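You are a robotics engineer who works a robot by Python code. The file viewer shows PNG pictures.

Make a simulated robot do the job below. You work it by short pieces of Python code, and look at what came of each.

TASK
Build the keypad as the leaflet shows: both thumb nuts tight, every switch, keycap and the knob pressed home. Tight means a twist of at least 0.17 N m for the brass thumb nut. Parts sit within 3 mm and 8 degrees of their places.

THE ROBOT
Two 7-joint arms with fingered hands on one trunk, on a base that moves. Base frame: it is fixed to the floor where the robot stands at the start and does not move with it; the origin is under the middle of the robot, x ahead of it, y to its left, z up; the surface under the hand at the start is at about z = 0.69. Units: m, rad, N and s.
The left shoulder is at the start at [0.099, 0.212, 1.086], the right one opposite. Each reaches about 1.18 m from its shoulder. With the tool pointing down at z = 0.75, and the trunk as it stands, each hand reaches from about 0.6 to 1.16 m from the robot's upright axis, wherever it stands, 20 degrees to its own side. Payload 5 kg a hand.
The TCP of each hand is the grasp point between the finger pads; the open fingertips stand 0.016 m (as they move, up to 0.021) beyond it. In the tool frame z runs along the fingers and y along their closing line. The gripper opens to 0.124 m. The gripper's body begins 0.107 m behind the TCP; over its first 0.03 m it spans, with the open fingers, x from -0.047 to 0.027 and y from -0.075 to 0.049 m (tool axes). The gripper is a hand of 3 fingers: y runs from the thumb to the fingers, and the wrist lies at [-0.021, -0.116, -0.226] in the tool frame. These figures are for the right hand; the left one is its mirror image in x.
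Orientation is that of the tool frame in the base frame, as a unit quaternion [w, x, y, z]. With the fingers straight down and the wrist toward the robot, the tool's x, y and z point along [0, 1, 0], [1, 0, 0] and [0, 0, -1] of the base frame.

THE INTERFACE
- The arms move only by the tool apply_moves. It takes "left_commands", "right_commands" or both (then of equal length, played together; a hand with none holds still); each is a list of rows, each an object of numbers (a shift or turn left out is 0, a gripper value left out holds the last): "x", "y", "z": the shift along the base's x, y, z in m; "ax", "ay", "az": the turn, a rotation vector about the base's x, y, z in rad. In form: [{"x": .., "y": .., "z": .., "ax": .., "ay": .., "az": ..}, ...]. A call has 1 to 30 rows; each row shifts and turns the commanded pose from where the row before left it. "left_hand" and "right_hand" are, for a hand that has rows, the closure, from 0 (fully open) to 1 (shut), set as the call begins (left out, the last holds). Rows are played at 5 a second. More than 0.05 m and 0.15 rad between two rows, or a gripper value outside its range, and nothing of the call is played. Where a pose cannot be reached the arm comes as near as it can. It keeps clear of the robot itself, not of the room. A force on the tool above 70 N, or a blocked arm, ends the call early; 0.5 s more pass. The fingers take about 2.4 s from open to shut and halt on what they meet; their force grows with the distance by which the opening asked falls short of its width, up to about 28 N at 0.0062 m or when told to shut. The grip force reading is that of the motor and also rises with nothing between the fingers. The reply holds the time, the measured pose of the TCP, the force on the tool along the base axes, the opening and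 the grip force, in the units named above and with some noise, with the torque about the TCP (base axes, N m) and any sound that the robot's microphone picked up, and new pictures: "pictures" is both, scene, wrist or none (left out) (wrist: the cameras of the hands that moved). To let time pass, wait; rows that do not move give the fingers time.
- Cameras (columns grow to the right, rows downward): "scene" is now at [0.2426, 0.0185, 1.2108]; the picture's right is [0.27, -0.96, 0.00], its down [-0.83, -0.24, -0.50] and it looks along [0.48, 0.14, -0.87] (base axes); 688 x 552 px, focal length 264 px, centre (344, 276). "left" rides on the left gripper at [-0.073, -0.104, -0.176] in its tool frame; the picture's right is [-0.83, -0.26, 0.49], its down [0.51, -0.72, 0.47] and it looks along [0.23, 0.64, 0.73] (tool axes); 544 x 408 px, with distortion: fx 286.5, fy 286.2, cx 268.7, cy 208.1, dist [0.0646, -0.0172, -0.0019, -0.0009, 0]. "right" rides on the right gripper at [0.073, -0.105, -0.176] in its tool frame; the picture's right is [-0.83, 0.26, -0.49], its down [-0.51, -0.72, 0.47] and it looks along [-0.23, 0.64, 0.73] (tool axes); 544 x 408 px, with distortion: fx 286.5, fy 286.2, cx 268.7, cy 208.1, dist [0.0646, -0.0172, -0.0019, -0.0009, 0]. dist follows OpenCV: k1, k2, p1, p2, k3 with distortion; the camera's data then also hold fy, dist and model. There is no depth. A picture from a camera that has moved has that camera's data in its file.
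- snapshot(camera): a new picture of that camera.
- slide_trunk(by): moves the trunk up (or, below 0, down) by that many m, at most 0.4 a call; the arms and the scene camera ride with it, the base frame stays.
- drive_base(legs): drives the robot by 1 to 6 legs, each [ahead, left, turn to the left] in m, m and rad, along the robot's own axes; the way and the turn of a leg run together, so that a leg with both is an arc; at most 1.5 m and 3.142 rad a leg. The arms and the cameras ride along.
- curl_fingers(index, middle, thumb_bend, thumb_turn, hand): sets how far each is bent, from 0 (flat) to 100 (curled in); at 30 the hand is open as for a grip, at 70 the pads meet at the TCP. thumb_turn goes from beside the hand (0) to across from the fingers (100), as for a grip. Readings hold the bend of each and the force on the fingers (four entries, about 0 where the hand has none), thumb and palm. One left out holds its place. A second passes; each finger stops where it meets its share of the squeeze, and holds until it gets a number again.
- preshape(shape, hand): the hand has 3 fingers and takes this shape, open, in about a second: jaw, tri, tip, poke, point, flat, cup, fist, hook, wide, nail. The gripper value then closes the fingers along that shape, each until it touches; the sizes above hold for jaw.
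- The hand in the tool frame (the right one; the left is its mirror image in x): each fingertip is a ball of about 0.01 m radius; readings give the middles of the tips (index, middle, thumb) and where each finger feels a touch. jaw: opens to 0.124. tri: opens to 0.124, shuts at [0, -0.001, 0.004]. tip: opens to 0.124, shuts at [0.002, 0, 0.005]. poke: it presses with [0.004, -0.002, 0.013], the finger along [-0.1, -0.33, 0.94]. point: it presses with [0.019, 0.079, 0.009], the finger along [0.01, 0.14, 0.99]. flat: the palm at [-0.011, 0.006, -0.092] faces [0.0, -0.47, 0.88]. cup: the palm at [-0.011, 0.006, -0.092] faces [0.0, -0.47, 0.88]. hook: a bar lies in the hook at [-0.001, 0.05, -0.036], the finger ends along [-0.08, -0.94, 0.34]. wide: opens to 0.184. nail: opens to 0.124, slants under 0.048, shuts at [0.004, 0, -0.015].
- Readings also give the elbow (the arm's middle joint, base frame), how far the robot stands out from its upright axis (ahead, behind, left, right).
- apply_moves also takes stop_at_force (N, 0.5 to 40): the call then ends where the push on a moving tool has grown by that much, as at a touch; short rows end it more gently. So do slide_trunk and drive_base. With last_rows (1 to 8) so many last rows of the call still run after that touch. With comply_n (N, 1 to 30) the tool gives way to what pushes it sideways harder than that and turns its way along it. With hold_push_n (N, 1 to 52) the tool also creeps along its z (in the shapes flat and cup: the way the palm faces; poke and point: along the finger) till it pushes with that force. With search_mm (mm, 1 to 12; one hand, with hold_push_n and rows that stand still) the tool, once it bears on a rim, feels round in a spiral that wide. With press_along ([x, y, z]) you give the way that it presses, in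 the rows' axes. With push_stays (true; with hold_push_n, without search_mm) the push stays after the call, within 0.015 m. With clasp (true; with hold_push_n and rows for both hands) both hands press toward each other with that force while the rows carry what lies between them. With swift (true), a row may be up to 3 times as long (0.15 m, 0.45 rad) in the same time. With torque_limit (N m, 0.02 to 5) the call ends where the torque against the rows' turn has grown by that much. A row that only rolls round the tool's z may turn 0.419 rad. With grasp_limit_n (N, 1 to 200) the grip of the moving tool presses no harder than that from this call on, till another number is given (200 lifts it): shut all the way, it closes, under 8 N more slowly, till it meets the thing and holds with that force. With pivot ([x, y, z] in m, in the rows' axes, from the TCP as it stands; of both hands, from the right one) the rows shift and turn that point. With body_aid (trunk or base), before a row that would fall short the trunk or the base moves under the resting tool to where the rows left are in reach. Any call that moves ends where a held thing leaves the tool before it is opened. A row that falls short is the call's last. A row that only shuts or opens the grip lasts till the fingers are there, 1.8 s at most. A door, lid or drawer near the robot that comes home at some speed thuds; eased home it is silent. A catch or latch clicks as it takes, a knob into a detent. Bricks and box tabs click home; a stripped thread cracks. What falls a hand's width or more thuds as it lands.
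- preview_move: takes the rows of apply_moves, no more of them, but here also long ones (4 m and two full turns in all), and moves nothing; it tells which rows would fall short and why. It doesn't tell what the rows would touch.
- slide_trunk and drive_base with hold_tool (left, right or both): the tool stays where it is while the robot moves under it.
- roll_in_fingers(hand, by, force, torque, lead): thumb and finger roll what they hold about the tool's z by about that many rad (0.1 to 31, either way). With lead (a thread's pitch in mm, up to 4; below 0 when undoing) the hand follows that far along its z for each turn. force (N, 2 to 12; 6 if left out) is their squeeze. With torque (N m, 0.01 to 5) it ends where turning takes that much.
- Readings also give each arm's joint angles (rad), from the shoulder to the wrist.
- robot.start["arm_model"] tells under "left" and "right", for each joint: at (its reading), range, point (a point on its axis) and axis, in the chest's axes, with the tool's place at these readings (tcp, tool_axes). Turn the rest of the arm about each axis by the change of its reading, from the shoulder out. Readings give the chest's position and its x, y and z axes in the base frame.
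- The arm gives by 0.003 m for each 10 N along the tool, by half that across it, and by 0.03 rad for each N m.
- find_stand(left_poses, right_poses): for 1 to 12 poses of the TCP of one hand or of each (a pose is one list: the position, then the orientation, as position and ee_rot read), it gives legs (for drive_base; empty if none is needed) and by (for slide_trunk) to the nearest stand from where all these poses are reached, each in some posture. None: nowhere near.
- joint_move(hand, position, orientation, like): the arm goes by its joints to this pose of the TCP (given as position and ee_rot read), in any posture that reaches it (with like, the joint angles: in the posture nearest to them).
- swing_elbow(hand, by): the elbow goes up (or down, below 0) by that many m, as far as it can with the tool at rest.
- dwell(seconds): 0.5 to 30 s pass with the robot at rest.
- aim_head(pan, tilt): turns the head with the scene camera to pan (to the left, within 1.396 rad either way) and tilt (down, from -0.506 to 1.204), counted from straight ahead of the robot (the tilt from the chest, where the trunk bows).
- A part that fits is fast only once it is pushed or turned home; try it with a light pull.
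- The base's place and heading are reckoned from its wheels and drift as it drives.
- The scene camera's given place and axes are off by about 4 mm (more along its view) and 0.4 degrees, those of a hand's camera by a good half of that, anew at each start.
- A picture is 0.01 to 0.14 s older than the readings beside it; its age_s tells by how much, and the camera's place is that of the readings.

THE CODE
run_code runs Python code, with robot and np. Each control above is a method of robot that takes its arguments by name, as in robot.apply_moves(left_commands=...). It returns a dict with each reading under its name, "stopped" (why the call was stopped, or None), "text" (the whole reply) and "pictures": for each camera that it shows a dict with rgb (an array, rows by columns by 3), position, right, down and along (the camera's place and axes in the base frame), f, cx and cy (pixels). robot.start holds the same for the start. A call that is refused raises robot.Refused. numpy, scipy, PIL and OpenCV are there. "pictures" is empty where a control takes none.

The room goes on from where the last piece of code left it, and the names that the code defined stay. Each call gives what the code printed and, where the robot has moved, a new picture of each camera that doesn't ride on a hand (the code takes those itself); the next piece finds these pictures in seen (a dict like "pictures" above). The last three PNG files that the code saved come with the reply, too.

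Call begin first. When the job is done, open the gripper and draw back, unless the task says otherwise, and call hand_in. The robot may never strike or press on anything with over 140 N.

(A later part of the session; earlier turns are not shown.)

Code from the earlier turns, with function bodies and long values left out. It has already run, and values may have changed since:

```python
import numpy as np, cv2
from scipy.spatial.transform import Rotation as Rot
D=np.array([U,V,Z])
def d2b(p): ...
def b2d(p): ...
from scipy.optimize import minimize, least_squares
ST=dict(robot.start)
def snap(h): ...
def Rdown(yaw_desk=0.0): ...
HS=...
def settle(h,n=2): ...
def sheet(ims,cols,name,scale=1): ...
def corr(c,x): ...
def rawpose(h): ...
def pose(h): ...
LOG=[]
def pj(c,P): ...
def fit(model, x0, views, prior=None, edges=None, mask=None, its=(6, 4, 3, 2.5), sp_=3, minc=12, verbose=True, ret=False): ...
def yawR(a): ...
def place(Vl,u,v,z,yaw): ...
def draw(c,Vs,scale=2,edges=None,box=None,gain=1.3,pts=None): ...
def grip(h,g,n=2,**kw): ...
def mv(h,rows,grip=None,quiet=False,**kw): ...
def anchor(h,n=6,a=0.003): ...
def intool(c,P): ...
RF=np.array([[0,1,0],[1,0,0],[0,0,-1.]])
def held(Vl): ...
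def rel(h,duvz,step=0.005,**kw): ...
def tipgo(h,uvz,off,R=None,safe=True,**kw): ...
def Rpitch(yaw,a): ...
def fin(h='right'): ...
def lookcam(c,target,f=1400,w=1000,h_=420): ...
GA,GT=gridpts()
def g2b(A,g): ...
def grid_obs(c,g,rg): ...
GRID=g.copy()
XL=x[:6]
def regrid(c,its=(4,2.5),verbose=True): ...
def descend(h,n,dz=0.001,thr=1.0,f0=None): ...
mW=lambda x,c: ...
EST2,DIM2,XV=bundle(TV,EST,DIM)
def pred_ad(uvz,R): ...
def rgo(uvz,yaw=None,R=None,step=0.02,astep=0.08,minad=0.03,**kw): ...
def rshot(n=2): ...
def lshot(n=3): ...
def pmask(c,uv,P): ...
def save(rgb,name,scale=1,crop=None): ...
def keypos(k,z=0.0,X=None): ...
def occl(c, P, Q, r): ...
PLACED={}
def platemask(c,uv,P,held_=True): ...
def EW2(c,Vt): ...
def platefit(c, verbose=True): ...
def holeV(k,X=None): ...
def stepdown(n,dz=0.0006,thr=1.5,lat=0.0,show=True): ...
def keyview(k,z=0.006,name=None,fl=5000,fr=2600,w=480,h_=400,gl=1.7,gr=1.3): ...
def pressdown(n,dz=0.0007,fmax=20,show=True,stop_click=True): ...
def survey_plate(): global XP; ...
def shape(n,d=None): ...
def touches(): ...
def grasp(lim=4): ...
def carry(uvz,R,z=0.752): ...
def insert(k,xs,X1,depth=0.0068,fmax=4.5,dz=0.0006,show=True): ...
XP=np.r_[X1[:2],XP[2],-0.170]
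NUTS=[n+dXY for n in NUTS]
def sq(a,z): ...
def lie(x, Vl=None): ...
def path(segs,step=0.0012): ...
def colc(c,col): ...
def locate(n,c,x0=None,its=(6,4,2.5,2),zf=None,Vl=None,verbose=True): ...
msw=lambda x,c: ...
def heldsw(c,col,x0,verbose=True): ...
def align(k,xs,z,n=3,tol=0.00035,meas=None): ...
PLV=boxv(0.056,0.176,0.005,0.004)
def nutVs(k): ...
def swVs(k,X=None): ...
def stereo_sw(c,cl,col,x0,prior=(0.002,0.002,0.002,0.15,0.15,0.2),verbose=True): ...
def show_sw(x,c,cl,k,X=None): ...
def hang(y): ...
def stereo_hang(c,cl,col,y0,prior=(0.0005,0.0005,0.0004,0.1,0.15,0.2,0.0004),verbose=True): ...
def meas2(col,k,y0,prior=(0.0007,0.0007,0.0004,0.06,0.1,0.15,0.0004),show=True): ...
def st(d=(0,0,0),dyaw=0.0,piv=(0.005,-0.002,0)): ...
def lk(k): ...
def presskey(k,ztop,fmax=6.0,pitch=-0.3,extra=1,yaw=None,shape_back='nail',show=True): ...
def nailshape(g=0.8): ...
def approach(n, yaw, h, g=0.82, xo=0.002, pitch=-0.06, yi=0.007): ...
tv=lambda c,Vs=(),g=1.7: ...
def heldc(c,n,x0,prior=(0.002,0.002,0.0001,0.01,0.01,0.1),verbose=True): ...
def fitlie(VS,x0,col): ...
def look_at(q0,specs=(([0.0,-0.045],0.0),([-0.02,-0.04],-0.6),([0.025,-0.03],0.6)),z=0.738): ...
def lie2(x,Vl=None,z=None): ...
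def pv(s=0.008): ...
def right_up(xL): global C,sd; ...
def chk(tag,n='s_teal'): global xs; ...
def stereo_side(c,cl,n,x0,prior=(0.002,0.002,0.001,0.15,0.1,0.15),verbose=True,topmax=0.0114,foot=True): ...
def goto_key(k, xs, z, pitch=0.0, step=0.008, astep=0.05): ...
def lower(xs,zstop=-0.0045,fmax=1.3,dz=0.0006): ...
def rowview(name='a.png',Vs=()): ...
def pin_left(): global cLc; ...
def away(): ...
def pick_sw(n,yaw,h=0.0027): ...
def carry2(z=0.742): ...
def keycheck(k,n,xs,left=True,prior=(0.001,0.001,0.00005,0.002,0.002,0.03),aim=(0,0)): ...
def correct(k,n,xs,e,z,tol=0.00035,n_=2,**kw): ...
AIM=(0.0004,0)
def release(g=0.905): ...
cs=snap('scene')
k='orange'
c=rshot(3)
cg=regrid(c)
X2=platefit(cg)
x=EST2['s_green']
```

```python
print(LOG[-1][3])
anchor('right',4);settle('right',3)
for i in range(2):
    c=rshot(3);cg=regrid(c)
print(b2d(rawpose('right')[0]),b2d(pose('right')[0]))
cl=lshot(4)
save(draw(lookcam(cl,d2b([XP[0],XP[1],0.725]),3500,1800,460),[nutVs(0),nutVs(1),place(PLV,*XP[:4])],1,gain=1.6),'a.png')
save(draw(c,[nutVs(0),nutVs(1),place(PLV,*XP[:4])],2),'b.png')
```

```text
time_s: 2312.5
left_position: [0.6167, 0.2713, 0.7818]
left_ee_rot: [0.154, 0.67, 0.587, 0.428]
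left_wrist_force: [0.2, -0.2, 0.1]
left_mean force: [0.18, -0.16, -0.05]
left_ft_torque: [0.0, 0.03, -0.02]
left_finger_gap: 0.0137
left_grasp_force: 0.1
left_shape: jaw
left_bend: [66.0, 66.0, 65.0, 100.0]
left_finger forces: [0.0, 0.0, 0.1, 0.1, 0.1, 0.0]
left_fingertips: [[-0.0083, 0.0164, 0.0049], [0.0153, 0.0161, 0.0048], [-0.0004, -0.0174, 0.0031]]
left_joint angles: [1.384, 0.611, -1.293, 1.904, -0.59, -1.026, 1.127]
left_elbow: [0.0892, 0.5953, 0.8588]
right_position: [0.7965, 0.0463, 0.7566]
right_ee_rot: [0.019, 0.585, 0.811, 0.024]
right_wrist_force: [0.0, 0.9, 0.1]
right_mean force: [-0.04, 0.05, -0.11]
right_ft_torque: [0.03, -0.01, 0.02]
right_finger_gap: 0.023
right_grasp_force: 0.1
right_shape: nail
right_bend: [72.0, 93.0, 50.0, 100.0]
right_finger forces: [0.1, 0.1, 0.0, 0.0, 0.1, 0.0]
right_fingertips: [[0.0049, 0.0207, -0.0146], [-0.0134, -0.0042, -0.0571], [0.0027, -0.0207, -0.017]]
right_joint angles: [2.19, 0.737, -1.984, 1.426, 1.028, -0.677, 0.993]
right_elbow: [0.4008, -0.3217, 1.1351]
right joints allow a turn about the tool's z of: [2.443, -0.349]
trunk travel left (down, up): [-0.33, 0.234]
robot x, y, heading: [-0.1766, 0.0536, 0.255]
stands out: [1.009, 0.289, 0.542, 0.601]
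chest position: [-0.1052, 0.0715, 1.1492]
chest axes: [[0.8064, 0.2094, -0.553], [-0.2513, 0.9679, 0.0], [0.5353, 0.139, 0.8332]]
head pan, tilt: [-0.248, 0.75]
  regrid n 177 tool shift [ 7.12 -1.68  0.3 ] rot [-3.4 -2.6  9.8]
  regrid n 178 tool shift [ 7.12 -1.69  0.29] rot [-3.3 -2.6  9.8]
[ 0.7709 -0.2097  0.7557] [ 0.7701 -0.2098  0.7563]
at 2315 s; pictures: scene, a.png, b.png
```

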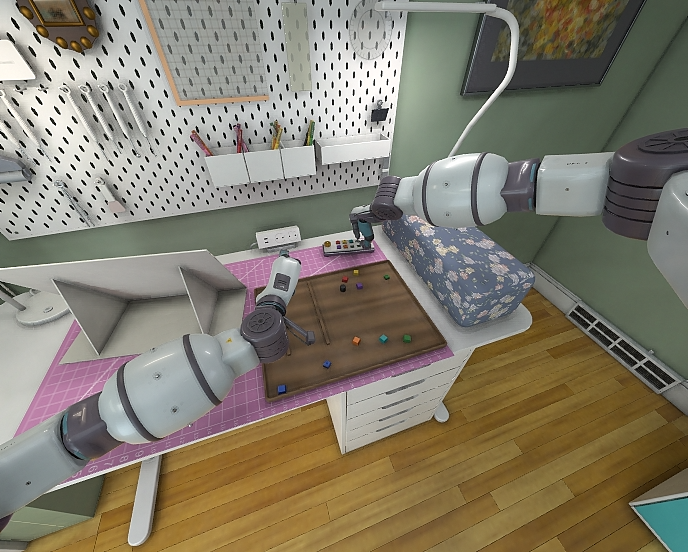

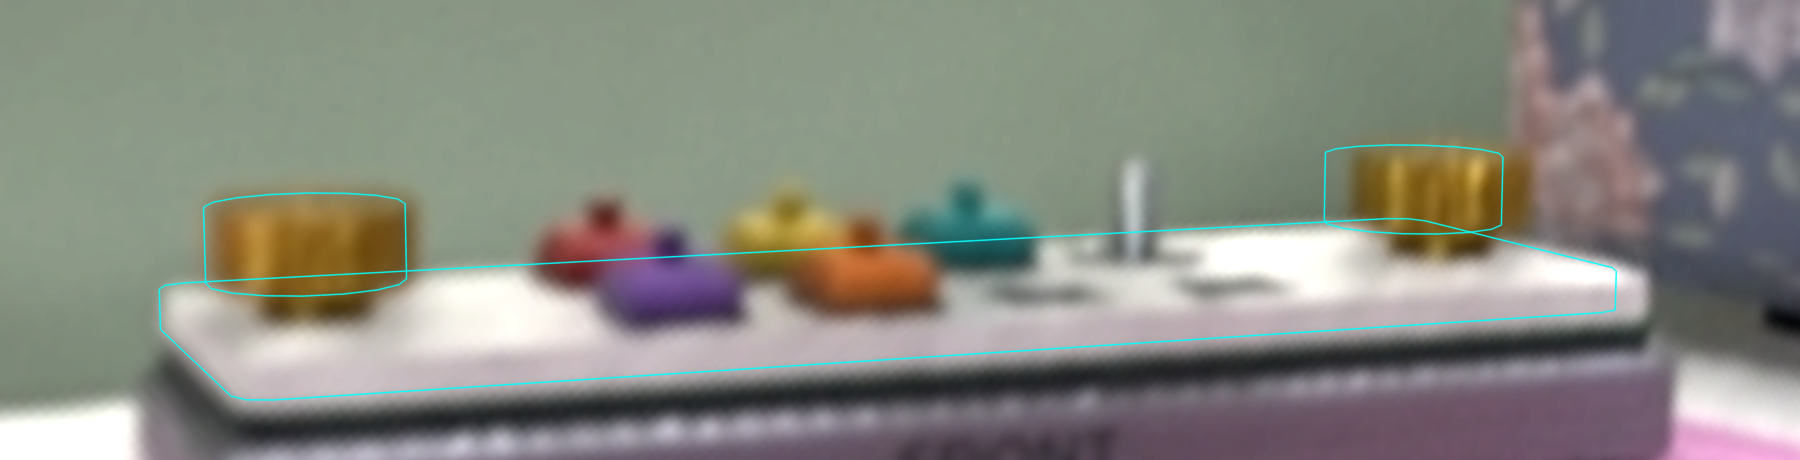

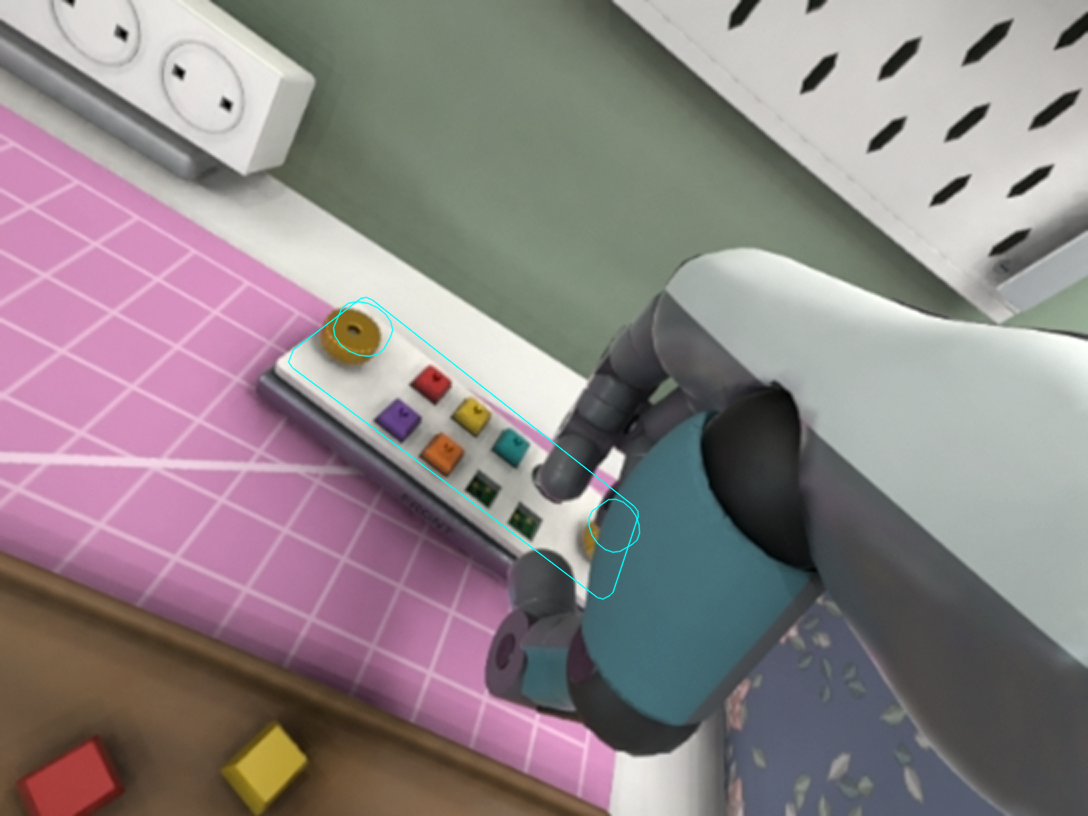

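```python
cs2=snap('scene')
for q in (cs,cs2): print(np.round(q['position'],4),np.round(q['along'],4),np.round(q['right'],4))
g0=cv2.cvtColor(cs['rgb'],cv2.COLOR_RGB2GRAY);g1=cv2.cvtColor(cs2['rgb'],cv2.COLOR_RGB2GRAY)
p0=cv2.goodFeaturesToTrack(g0,600,0.01,9);p1,s_,er=cv2.calcOpticalFlowPyrLK(g0,g1,p0,None,winSize=(15,15),maxLevel=1)
im=cv2.resize(cs2['rgb'],None,fx=2.5,fy=2.5,interpolation=cv2.INTER_CUBIC)
for a,b,ok,e_ in zip(p0[:,0],p1[:,0],s_[:,0],er[:,0]):
    if ok and e_<9 and np.linalg.norm(b-a)<6:
        cv2.circle(im,tuple((a*2.5).astype(int)),2,(255,0,0),-1);cv2.line(im,tuple((a*2.5).astype(int)),tuple(((a+(b-a)*6)*2.5).astype(int)),(0,255,255),2)
save(im,'a.png')
```

```text
[0.068  0.0961 1.2854] [ 0.7319  0.0041 -0.6814] [ 0.0056 -1.      0.    ]
[0.0673 0.0959 1.2884] [ 0.7319  0.0041 -0.6814] [ 0.0056 -1.      0.    ]
at 2315 s; pictures: a.png
```

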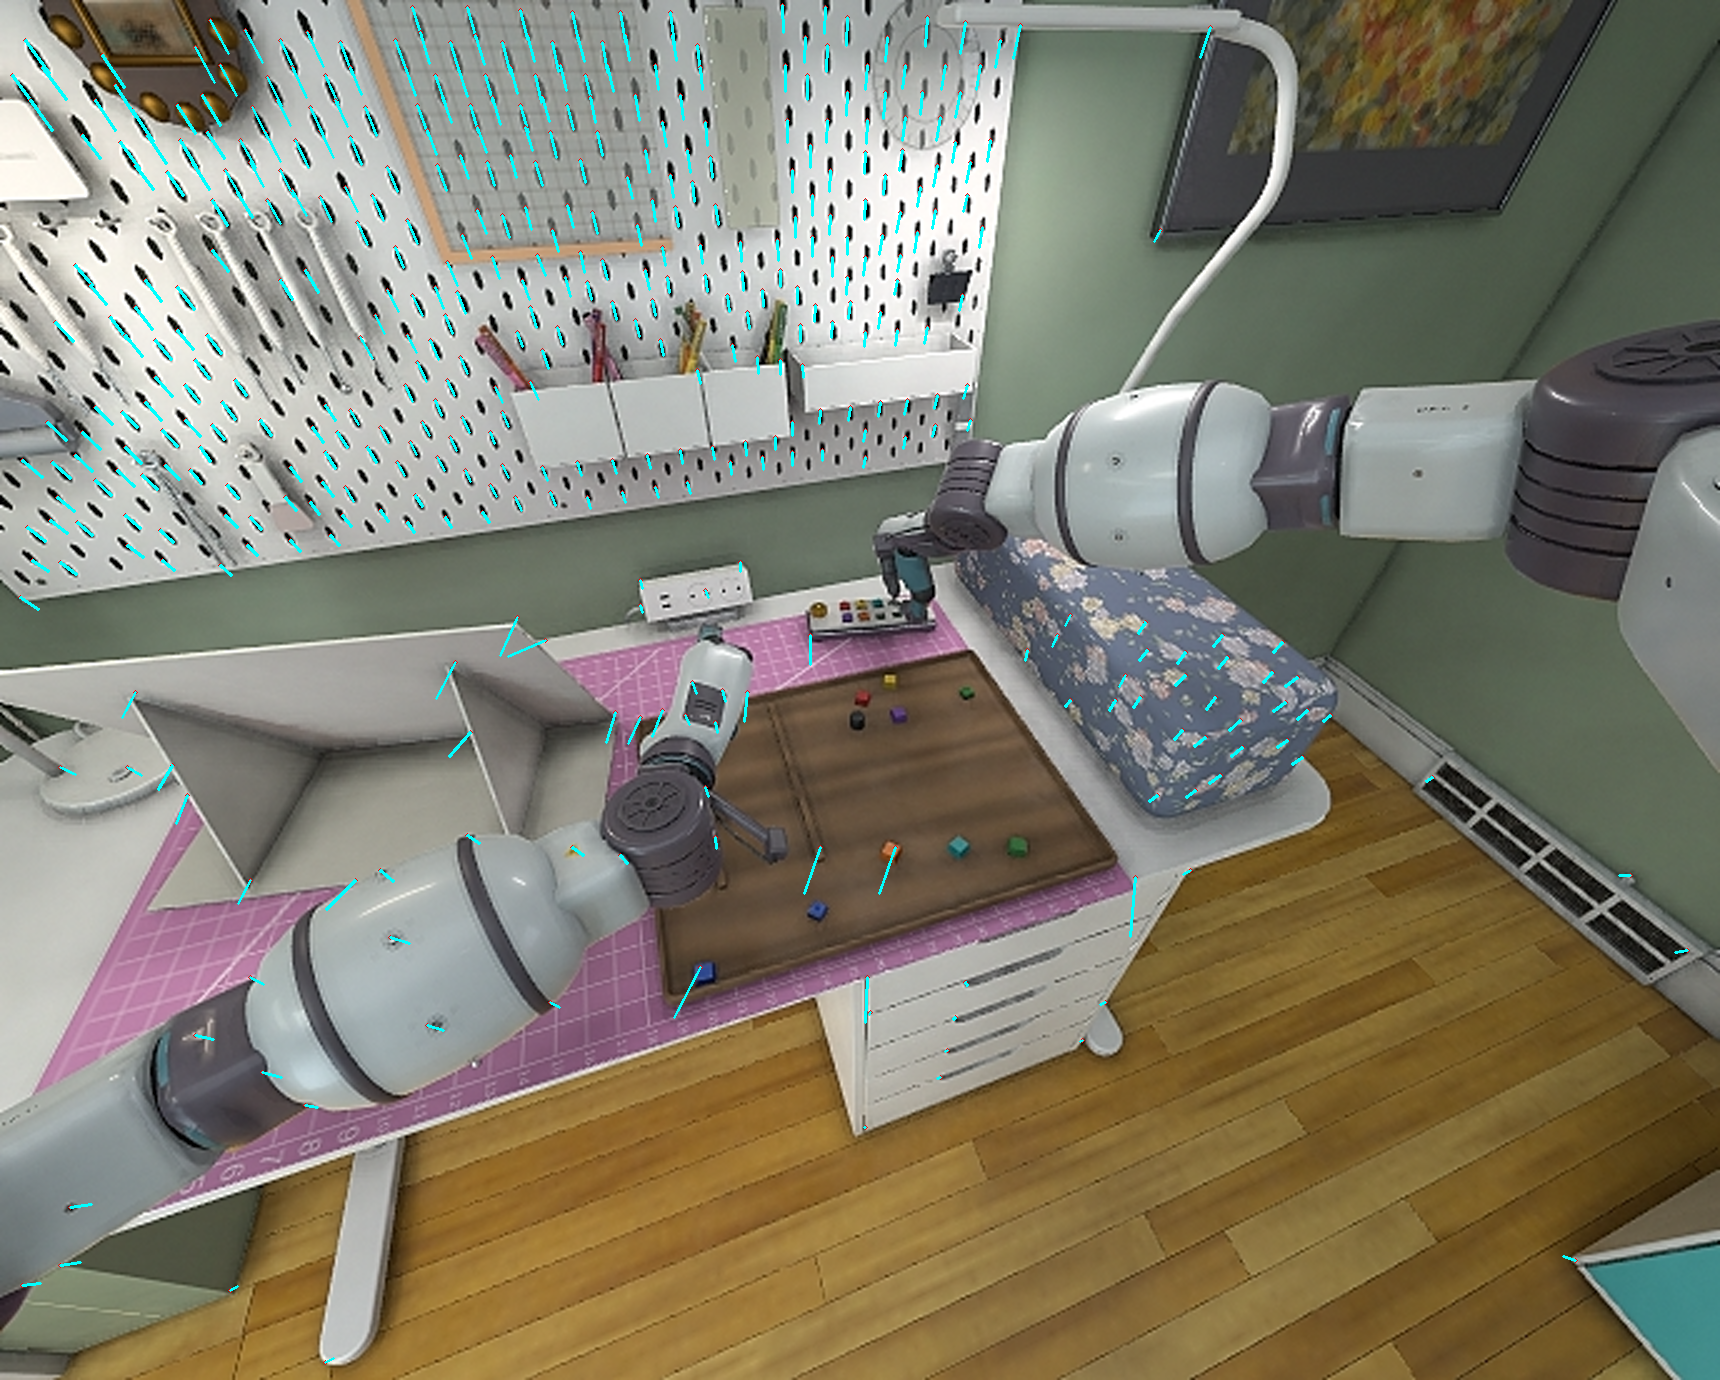

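```python
print(GRID); print(NUTS); print(XL); print(HS.shape)
VS=[]
for uvz,y in (([0.77,-0.21,0.756],0.0),([0.80,-0.27,0.76],-0.1),([0.765,-0.265,0.755],-0.3),([0.74,-0.2,0.76],-0.2)):
    rgo(uvz,y,step=0.015,minad=0.02);anchor('right',4);settle('right',3);c=rshot(3);cg=regrid(c);VS.append((c,cg))
```

```text
[0.8663 0.0201 0.0056 0.0254 0.6935]
[array([ 0.843 , -0.1129]), array([ 0.8173, -0.2582])]
[-0.0015 -0.0061  0.0093 -0.0003 -0.0017 -0.0007]
(11, 4)
  regrid n 191 tool shift [ 7.25 -1.62  0.56] rot [ 0.7 -2.5 16. ]
  regrid n 52 tool shift [ 2.05 -1.21  1.  ] rot [-4.4 -5.  13. ]
  regrid n 54 tool shift [ 5.42 -1.76  1.09] rot [ -4.9 -15.7  12.1]
  regrid n 86 tool shift [ 0.83 -2.47  0.54] rot [-2.4 -3.4  7.2]
at 2331 s; pictures: scene
```

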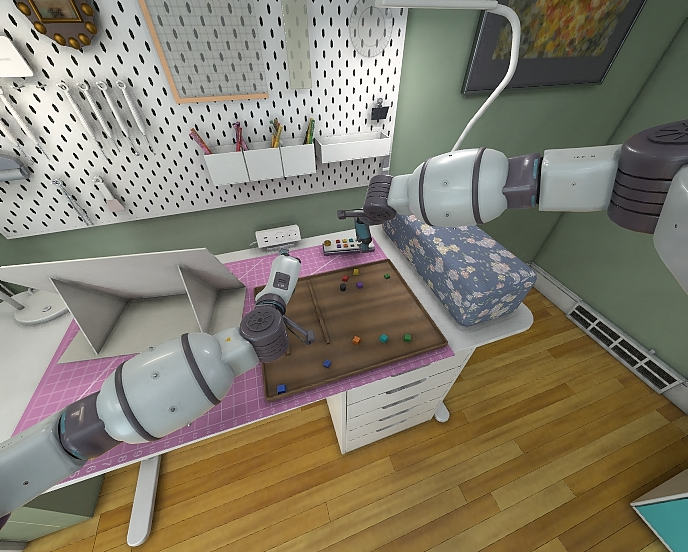

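```python
def matfit(cams,G0,its=(4,3,2.5)):
    g=np.array(G0,float)
    for rg in its:
        obs=[grid_obs(c,g,rg) for c in cams]
        def f(x):
            gg=g.copy();gg[:3]=x[:3];r=[]
            for i,(c,ob) in enumerate(zip(cams,obs)):
                xc=x[3+6*i:9+6*i];r+=[((pj(corr(c,xc),g2b(GA[ob[0]],gg))-ob[2])*ob[1]).sum(1)/0.3,xc[:3]/0.002,xc[3:]/0.0006]
            return np.concatenate(r)
        o=least_squares(f,np.r_[g[:3],np.zeros(6*len(cams))],loss='soft_l1',x_scale=0.001);g[:3]=o.x[:3]
    print('n',[len(ob[0]) for ob in obs],'cam corr',(o.x[3:].reshape(-1,6)*1000).round(1).tolist());return g
def movemat(Gn):
    global GRID,XP,NUTS
    G0=GRID.copy();da=Gn[2]-G0[2];R2=yawR(da)[:2,:2];T=lambda p:R2@(np.array(p[:2])-G0[:2])+Gn[:2]
    XP=np.r_[T(XP),XP[2],XP[3]+da];NUTS=[T(s) for s in NUTS]
    for n in EST2: EST2[n]=np.r_[T(EST2[n]),EST2[n][2]+da]
    GRID=Gn.copy();return T
a=-0.012;t0=np.array([0.770,-0.21]);G1=GRID.copy();G1[:2]=t0+yawR(a)[:2,:2]@(GRID[:2]-t0-[0.0072,-0.0017]);G1[2]+=a
Gn=matfit([v[0] for v in VS],G1);print(GRID,G1,Gn)
T=movemat(Gn);print(XP,NUTS)
print('tray corners',T([0.713,-0.287]),T([0.373,-0.287]),T([0.373,0.114]),T([0.713,-0.168]))
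for c,_ in VS:
    cg=regrid(c);print(fit(mW,XP,[cg],edges=EW2,mask=lambda c,uv,P:platemask(c,uv,P,False),prior=[0.01,0.01,0.0005,0.1],verbose=False))
save(draw(cg,[nutVs(0),nutVs(1),place(PLV,*XP[:4])]+[place(shape(n),EST2[n][0],EST2[n][1],0.6975,EST2[n][2]) for n in ('k_yellow','k_red')],2),'b.png')
```

```text
n [191, 98, 93, 180] cam corr [[2.0, -2.9, -1.0, 0.4, -0.0, -0.5], [1.0, -0.7, 0.5, 0.0, 0.1, -0.2], [1.0, -1.1, 0.4, 0.3, -0.0, -0.4], [-2.8, 2.5, 3.3, -0.2, -1.1, 0.2]]
[0.8663 0.0201 0.0056 0.0254 0.6935] [ 0.8619  0.0207 -0.0064  0.0254  0.6935] [ 0.8619  0.0211 -0.008   0.0254  0.6935]
[ 0.8207 -0.184   0.719  -0.1845] [array([ 0.8367, -0.1116]), array([ 0.8091, -0.2566])]
tray corners [ 0.7044 -0.2839] [ 0.3644 -0.2793] [0.3699 0.1217] [ 0.706  -0.1649]
  regrid n 191 tool shift [0.02 0.45 0.33] rot [2.4 0.  3.2]
[ 0.8202 -0.1838  0.7189 -0.1815]
  regrid n 98 tool shift [-0.03  0.22  0.06] rot [ 1.3 -0.9  0.6]
[ 0.8202 -0.184   0.719  -0.1828]
  regrid n 95 tool shift [0.   0.11 0.35] rot [ 1.3 -1.   0.9]
[ 0.8203 -0.1839  0.7189 -0.1835]
  regrid n 181 tool shift [ 0.42 -0.02  0.31] rot [-0.5  0.3 -5.1]
[ 0.8203 -0.1838  0.7188 -0.1808]
at 2331 s; pictures: b.png
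```

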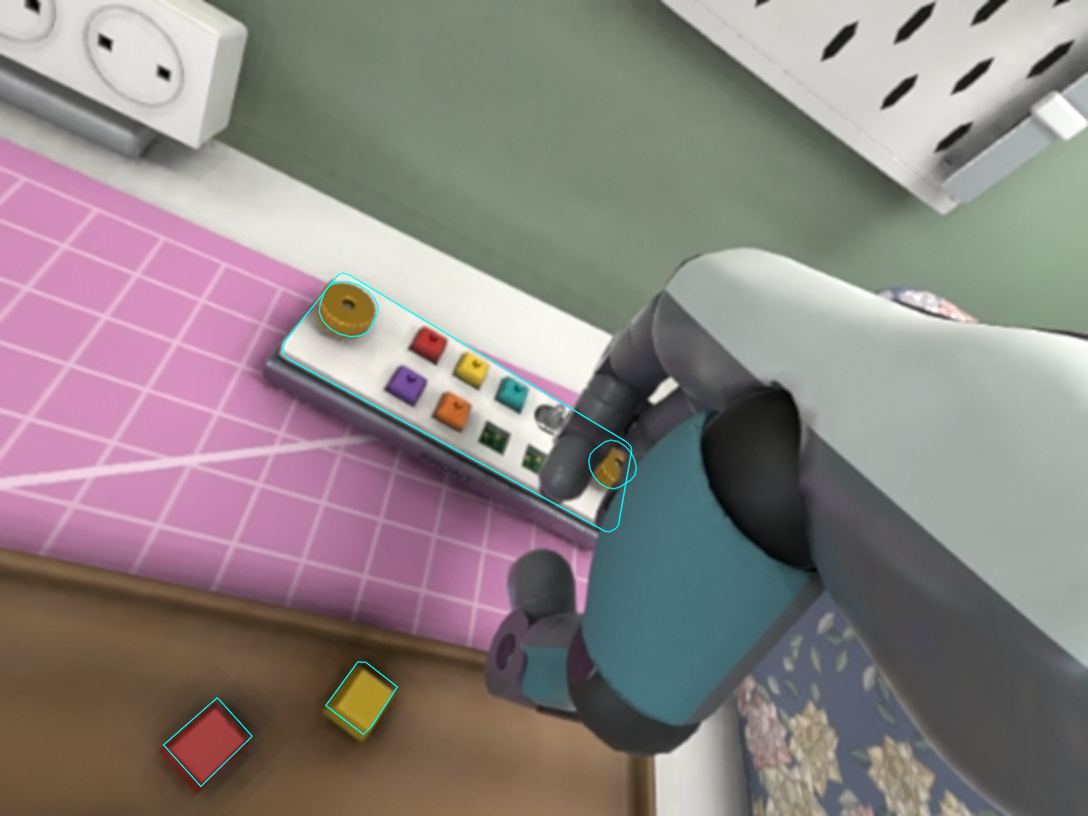

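```python
Xn=np.array([0.8203,-0.1839,0.719,-0.1825]);dX=Xn-XP;NUTS=[Xn[:2]+yawR(dX[3])[:2,:2]@(s-XP[:2]) for s in NUTS];XP=Xn
anchor('left',4);settle('left',3);pin_left()
rowview('b.png',[nutVs(0),nutVs(1),place(PLV,*XP[:4])])
def hover(n,yaw,g,z=0.735,via=0.76,mincl=0.008,minad=0.02):
    p=b2d(pose('right')[0]);grip('right',g,1);kw=dict(mincl=mincl,minad=minad)
    if p[2]<via-0.003: rgo([p[0],p[1],via],step=0.01,**kw)
    tgt=np.array([*EST2[n][:2],via]);p=b2d(pose('right')[0]);k=max(1,int(np.ceil(np.linalg.norm(tgt-p)/0.15)));R0_=pose('right')[1];dr=Rot.from_matrix(Rdown(yaw)@R0_.T).as_rotvec()
    for i in range(1,k+1): rgo(p+(tgt-p)*i/k,R=Rot.from_rotvec(dr*i/k).as_matrix()@R0_,**kw)
    rgo([*EST2[n][:2],z],yaw,step=0.01,**kw);anchor('right',4);settle('right',3)
def approach(n,yaw,h,g=0.82,xo=0.002,pitch=-0.06,yi=0.007,dy=0.0,mincl=0.008):
    # bring the index nail to h over the floor, the part between the nails
    x=np.array(EST2[n]);x[2]=x[2]+np.round((yaw-x[2])/(np.pi/2))*np.pi/2;EST2[n]=x;ims=[]
    hover(n,x[2]+dy,g,z=0.716,via=0.745)
    c=rshot(3);x,im=locate(n,c,x,verbose=False);ims.append(im)
    RR=lambda y:Rpitch(y+dy,pitch);o_=np.array([xo,-0.0012,-0.0053]);zc=0.698+h+np.sin(pitch)*yi
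    tipgo('right',[x[0],x[1],0.698+0.0145],o_,R=RR(x[2]),step=0.004,mincl=mincl);settle('right',3)
    c=rshot(3);x,im=locate(n,c,x,verbose=False);ims.append(im)
    tipgo('right',[x[0],x[1],0.698+0.011],o_,R=RR(x[2]),step=0.003,mincl=mincl)
    k=int(np.ceil((0.698+0.011-zc)/0.001));descend('right',k,(0.698+0.011-zc)/k,0.35);settle('right',2)
    c=rshot(3);x,im=locate(n,c,x);ims.append(im);EST2[n]=x
    p,R=c['tool'];Rp=D.T@yawR(x[2]);xt=np.r_[intool(c,d2b([x[0],x[1],0.698])),Rot.from_matrix(R.T@Rp@RF.T).as_rotvec()]
    print('foot in tool',(xt*1000).round(2),'ff',ST['right_finger forces'],'F',ST['right_mean force']);return c,x,xt,ims
def pick_sw(n,yaw,h=0.0027,**kw):
    c0,x,xt,ims=approach(n,yaw,h,xo=0.003,**kw)
    ca,cb,tm=grasp(4)
    xs=heldc(cb,n,np.array([xt[0]+0.0003,-0.0043,xt[2]+0.0003,0.057,0,-0.03]),prior=(0.001,0.0005,0.00005,0.002,0.002,0.04))
    return xs,ims+[tv(cb,[held(shape(n))(xs,cb)])]
print(EST2['s_green'],pred_ad([*EST2['s_green'][:2],0.695],Rpitch(0.11,-0.06)))
xs,ims=pick_sw('s_green',0.13,dy=-0.02);print(xs);sheet(ims,4,'a.png')
```

```text
left cal n 113 [ 1.3  3.  -2.3 -2.4  1.2 -0.2] 0.12899950656861414
mfit [(0, 0, 12), (1, 0, 15), (2, 0, 114)] med 0.03 [-0.02  0.78 -0.41  0.48 -0.75  2.41]
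[ 0.6365 -0.2508  0.1329] (0.19, (np.float64(0.016), 'bolster', 'fore'), np.float64(0.0))
[([0.0, 0.0, 0.1], 1.0), ([0.0, 0.1, 0.1], 0.3), ([0.0, 0.0, 0.0], -0.7), ([0.0, 0.0, 0.0], -0.2), ([0.1, 0.0, 0.1], 0.0), ([0.0, 0.1, 0.0], -0.1), ([0.0, 0.0, 0.0], 0.6), ([0.2, 0.0, 0.1], -0.6), ([0.1, 0.0, 0.0], -0.8)]
fit n 20 med|e| 0.06 inl 1.00 [ 0.636  -0.2519  0.1134]
foot in tool [ 2.09 -0.77 -3.19 60.37 -0.36 -2.99] ff [0.0, 0.0, 0.1, 0.0, 0.0, 0.0] F [-0.09, 0.28, 0.54]
  gap 0.0072 ff [4.1, 0.0, 0.0, 0.0, 4.1, 0.0] tips [[5.8, 11.9, -14.4], [3.3, -17.3, -15.6]] z 0.6951 F [-0.5, -0.7, 1.3] grip 4.4 t 2349.9
touch index [ 3.1  4.8 -8.8] thumb [  2.8  -9.1 -11.8]
  gap 0.0067 ff [3.7, 0.0, 0.0, 0.1, 3.1, 0.1] tips [[5.8, 11.9, -14.4], [3.3, -17.3, -15.6]] z 0.7 F [-0.3, 0.2, 1.0] grip 4.1 t 2353.6
fit n 11 med|e| 0.03 inl 1.00 [ 0.0025 -0.0043 -0.0029  0.057  -0.     -0.0373]
[ 0.0025 -0.0043 -0.0029  0.057  -0.     -0.0373]
at 2354 s; pictures: scene, b.png, a.png
```

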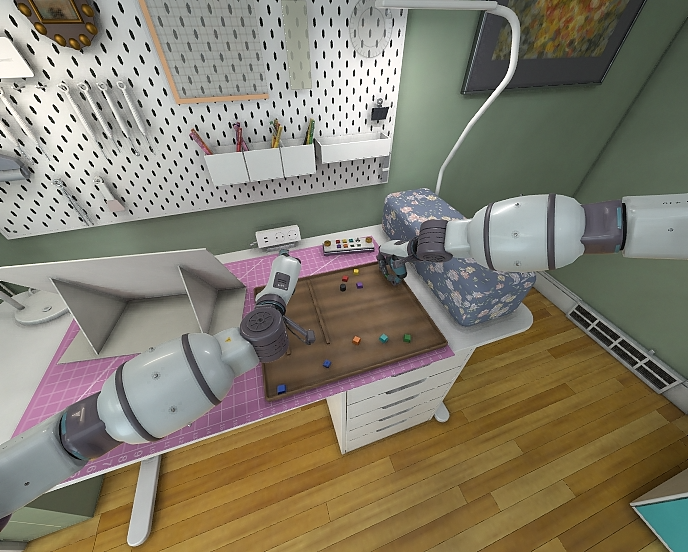

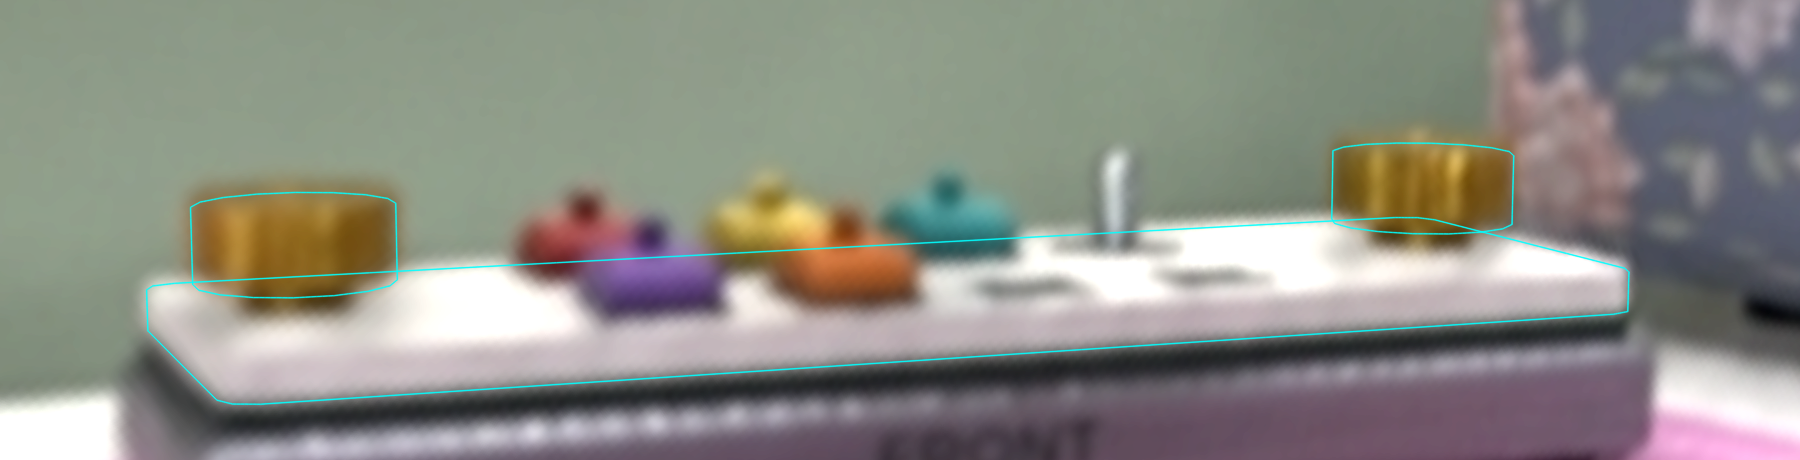

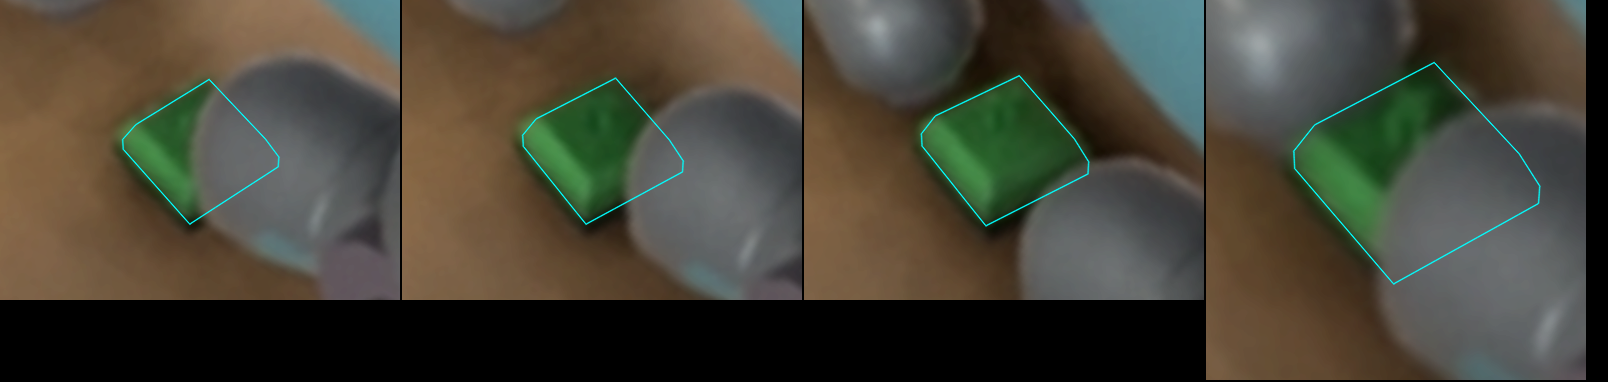

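```python
k='green';n='s_green'
carry2();goto_key(k,xs,0.021,pitch=-0.1);goto_key(k,xs,0.0055,pitch=-0.17);settle('right',3)
x,cg,X2,e,ims=keycheck(k,n,xs,aim=AIM)
x,cg,X2,e,ims2=correct(k,n,xs,e,0.003,aim=AIM);fin();print(X2)
sheet(ims+ims2,4,'a.png')
```

```text
foot-aim [-0.08  0.43  5.19] in hand [  2.6  -5.6  -2.9  57.   -0.  -37.6] [[0.0022, 0.0057, -0.0078], None, [0.0029, -0.0087, -0.0102]]
  foot-aim [-0.13 -0.73  2.85] in hand [  2.6  -5.5  -2.9  57.   -0.  -41.8] [[0.0014, 0.0053, -0.0084], None, [0.003, -0.0084, -0.0104]]
  foot-aim [ 0.11 -0.    2.87] in hand [  2.3  -5.4  -2.9  57.    0.  -33.3] [[0.0017, 0.0054, -0.0072], None, [0.0042, -0.0097, -0.0105]]
  gap 0.0069 ff [4.3, 0.0, 0.1, 0.0, 3.7, 0.0] tips [[5.8, 11.9, -14.4], [2.9, -17.2, -15.8]] z 0.7209 F [-0.4, -0.3, -0.8] grip 4.0 t 2364.5
[ 0.8199 -0.1839  0.719  -0.1832]
at 2365 s; pictures: scene, a.png
```

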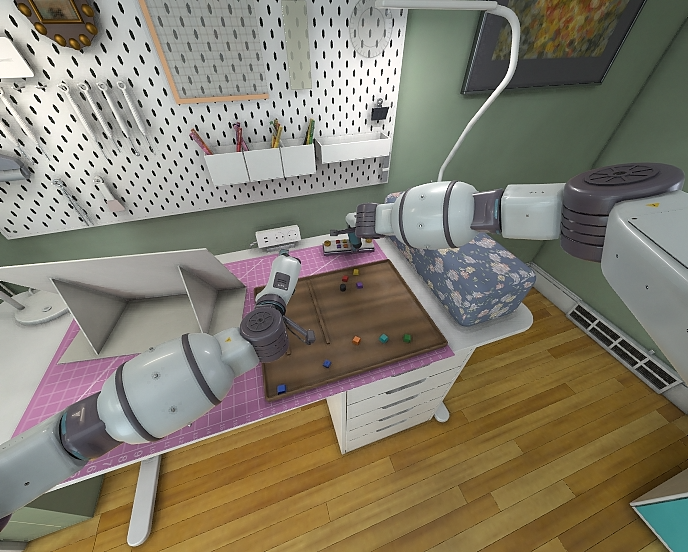

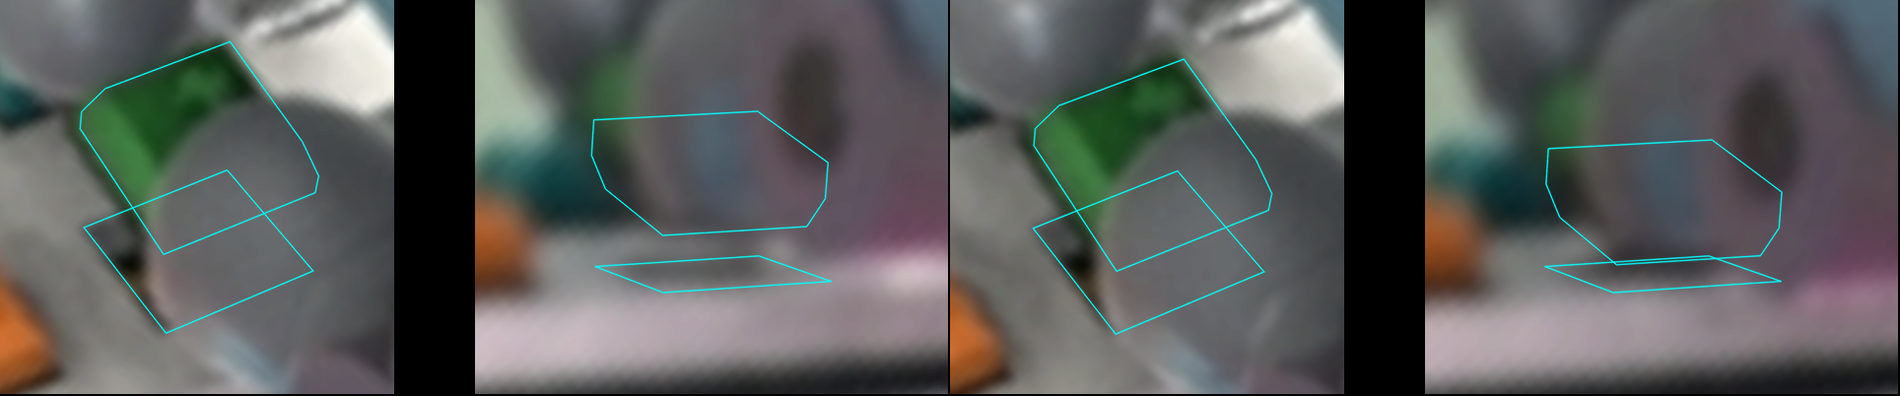

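```python
rel('right',yawR(XP[3])@np.array([-0.0006,0,0]));x[1]=-0.0044
zf=lower(x,zstop=-0.0022,fmax=0.9);fin()
ims=keyview(k)
sheet(ims,2,'a.png')
```

```text
foot z 3.1 [-0.   0.1  0.2] [4.1 3.6]
  foot z 2.4 [-0.5  0.1 -0.4] [4.2 3.5]
  foot z 1.9 [-0.2 -0.3 -0. ] [4.2 3.5]
  foot z 1.3 [-0.2  0.  -0.2] [4.3 3.6]
  foot z 0.7 [-0.2  0.1 -0.2] [4.3 3.6]
  foot z 0.1 [-0.1  0.1 -0.1] [4.3 3.6]
  foot z -0.6 [0.3 0.3 0.1] [4.4 3.6]
  foot z -1.2 [ 0.6 -0.   0.1] [1.6 1.2]
  foot z -1.8 [ 0.7 -0.3  0.2] [2.9 2.3]
  foot z -2.3 [ 1.3 -0.1  1.7] [4.8 2.6]
[[0.006, 0.0027, -0.0093], None, [0.0043, -0.0073, -0.0105]]
  gap 0.0009 ff [4.8, 0.0, 0.1, 0.1, 2.6, 0.0] tips [[5.5, 8.1, -15.0], [2.6, -13.1, -17.2]] z 0.7154 F [1.5, -0.5, 1.0] grip 4.0 t 2374.7
at 2375 s; pictures: scene, a.png
```

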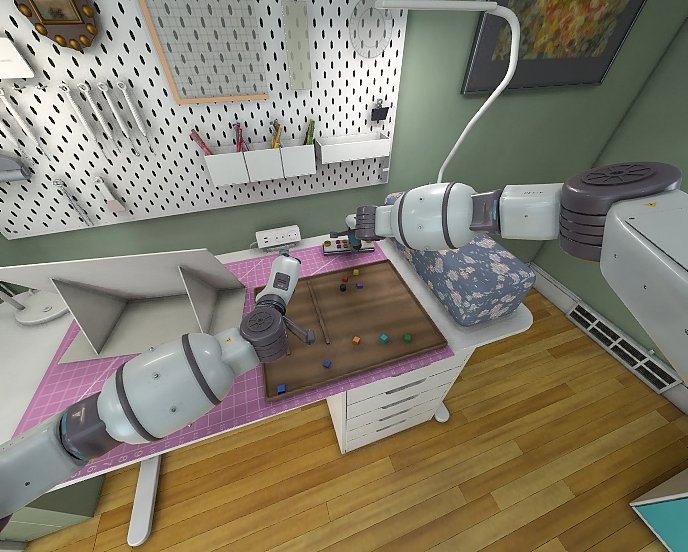

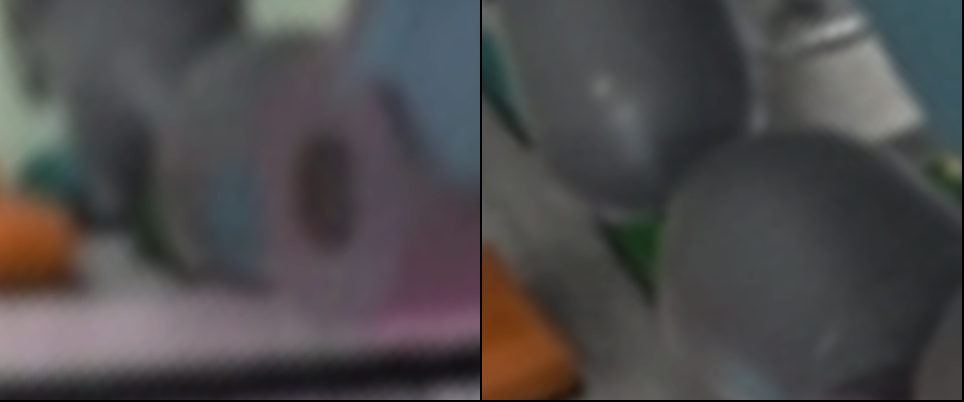

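```python
def press2(n=10,dz=0.0005,fmax=5.0,latmax=2.5,extra=1,dead=0.5,gain=0.00025):
    F=b2d(np.array(ST['right_mean force']));snap=False;after=0
    for i in range(n):
        d=np.where(np.abs(F[:2])>dead,np.clip(F[:2]*gain,-0.0005,0.0005),0);lat=np.linalg.norm(F[:2]);w=d2b([*d,-dz if lat<0.7*latmax else 0])
        r=mv('right',[dict(x=float(w[0]),y=float(w[1]),z=float(w[2]))]+[dict(z=0)]*3);F=b2d(np.array(ST['right_mean force']));ff=np.array(ST['right_finger forces'])
        print('  z %.4f'%pose('right')[0][2],F.round(1),ff[[0,1,4]],(np.array(ST['right_fingertips'])[[0,2]]*1000).round(1).tolist())
        if snap: after+=1
        if 'heard' in r['text']: snap=True
        if r['stopped'] or F[2]>fmax or np.linalg.norm(F[:2])>latmax or (snap and after>=extra): break
    print(touches());return snap
sn=press2(8);print(sn)
sheet(keyview(k),2,'a.png')
```

```text
z 0.7141 [-0. -0.  2.] [6.2 0.  4. ] [[5.5, 8.1, -15.0], [2.5, -12.9, -18.3]]
  z 0.7136 [-0.1 -0.   2.5] [6.4 0.  4.1] [[5.5, 8.1, -15.0], [2.5, -12.9, -18.3]]
  SOUND ['heard: snap']
  z 0.7131 [ 1.8 -0.3  2.6] [3.2 0.  1. ] [[5.5, 8.1, -15.3], [2.8, -12.4, -17.8]]
  z 0.7131 [-0.3  0.5  2.6] [0.1 0.1 0.1] [[6.5, 6.4, -16.1], [2.8, -12.4, -17.8]]
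[None, None, None]
True
at 2378 s; pictures: scene, a.png
```

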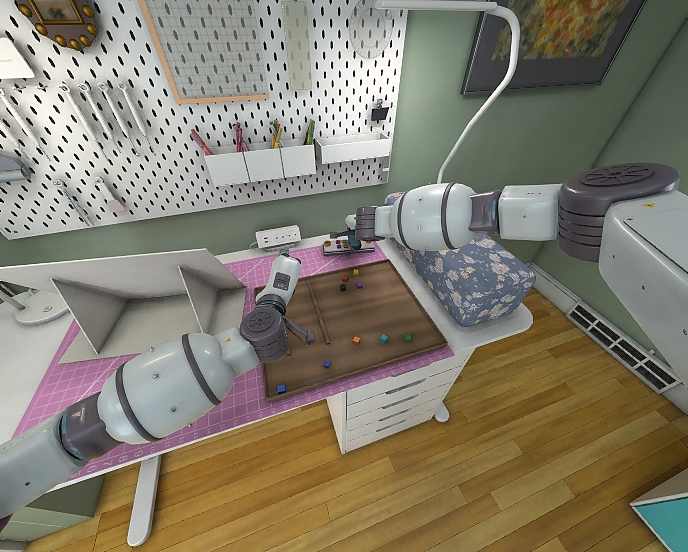

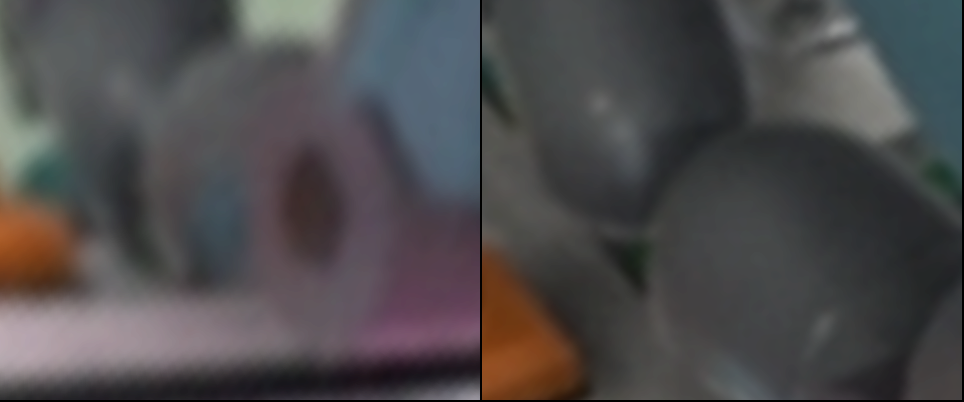

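```python
release();PLACED[k]=0.010;ims=keyview(k)
away();nailshape(0.82);rowview()
c=rshot(3);cg=regrid(c);print(platefit(cg),XP);sheet(ims+[draw(lookcam(cg,d2b(keypos('green',0.005)),1500,800,400),[],1,gain=1.3)],3,'b.png')
```

```text
gap 0.0111 ff [0.0, 0.1, 0.0, 0.0, 1.4, 0.0] tips [[5.9, 16.5, -13.9], [3.0, -16.9, -16.3]] z 0.7141 F [0.0, 0.0, 1.5] grip 0.1 t 2383.2
  regrid n 191 tool shift [0.35 0.17 0.3 ] rot [-0.2  0.3  2.7]
fit n 26 med|e| 0.06 inl 1.00 [ 0.8204 -0.1839  0.719  -0.1821]
[ 0.8204 -0.1839  0.719  -0.1821] [ 0.8203 -0.1839  0.719  -0.1825]
at 2390 s; pictures: scene, a.png, b.png
```

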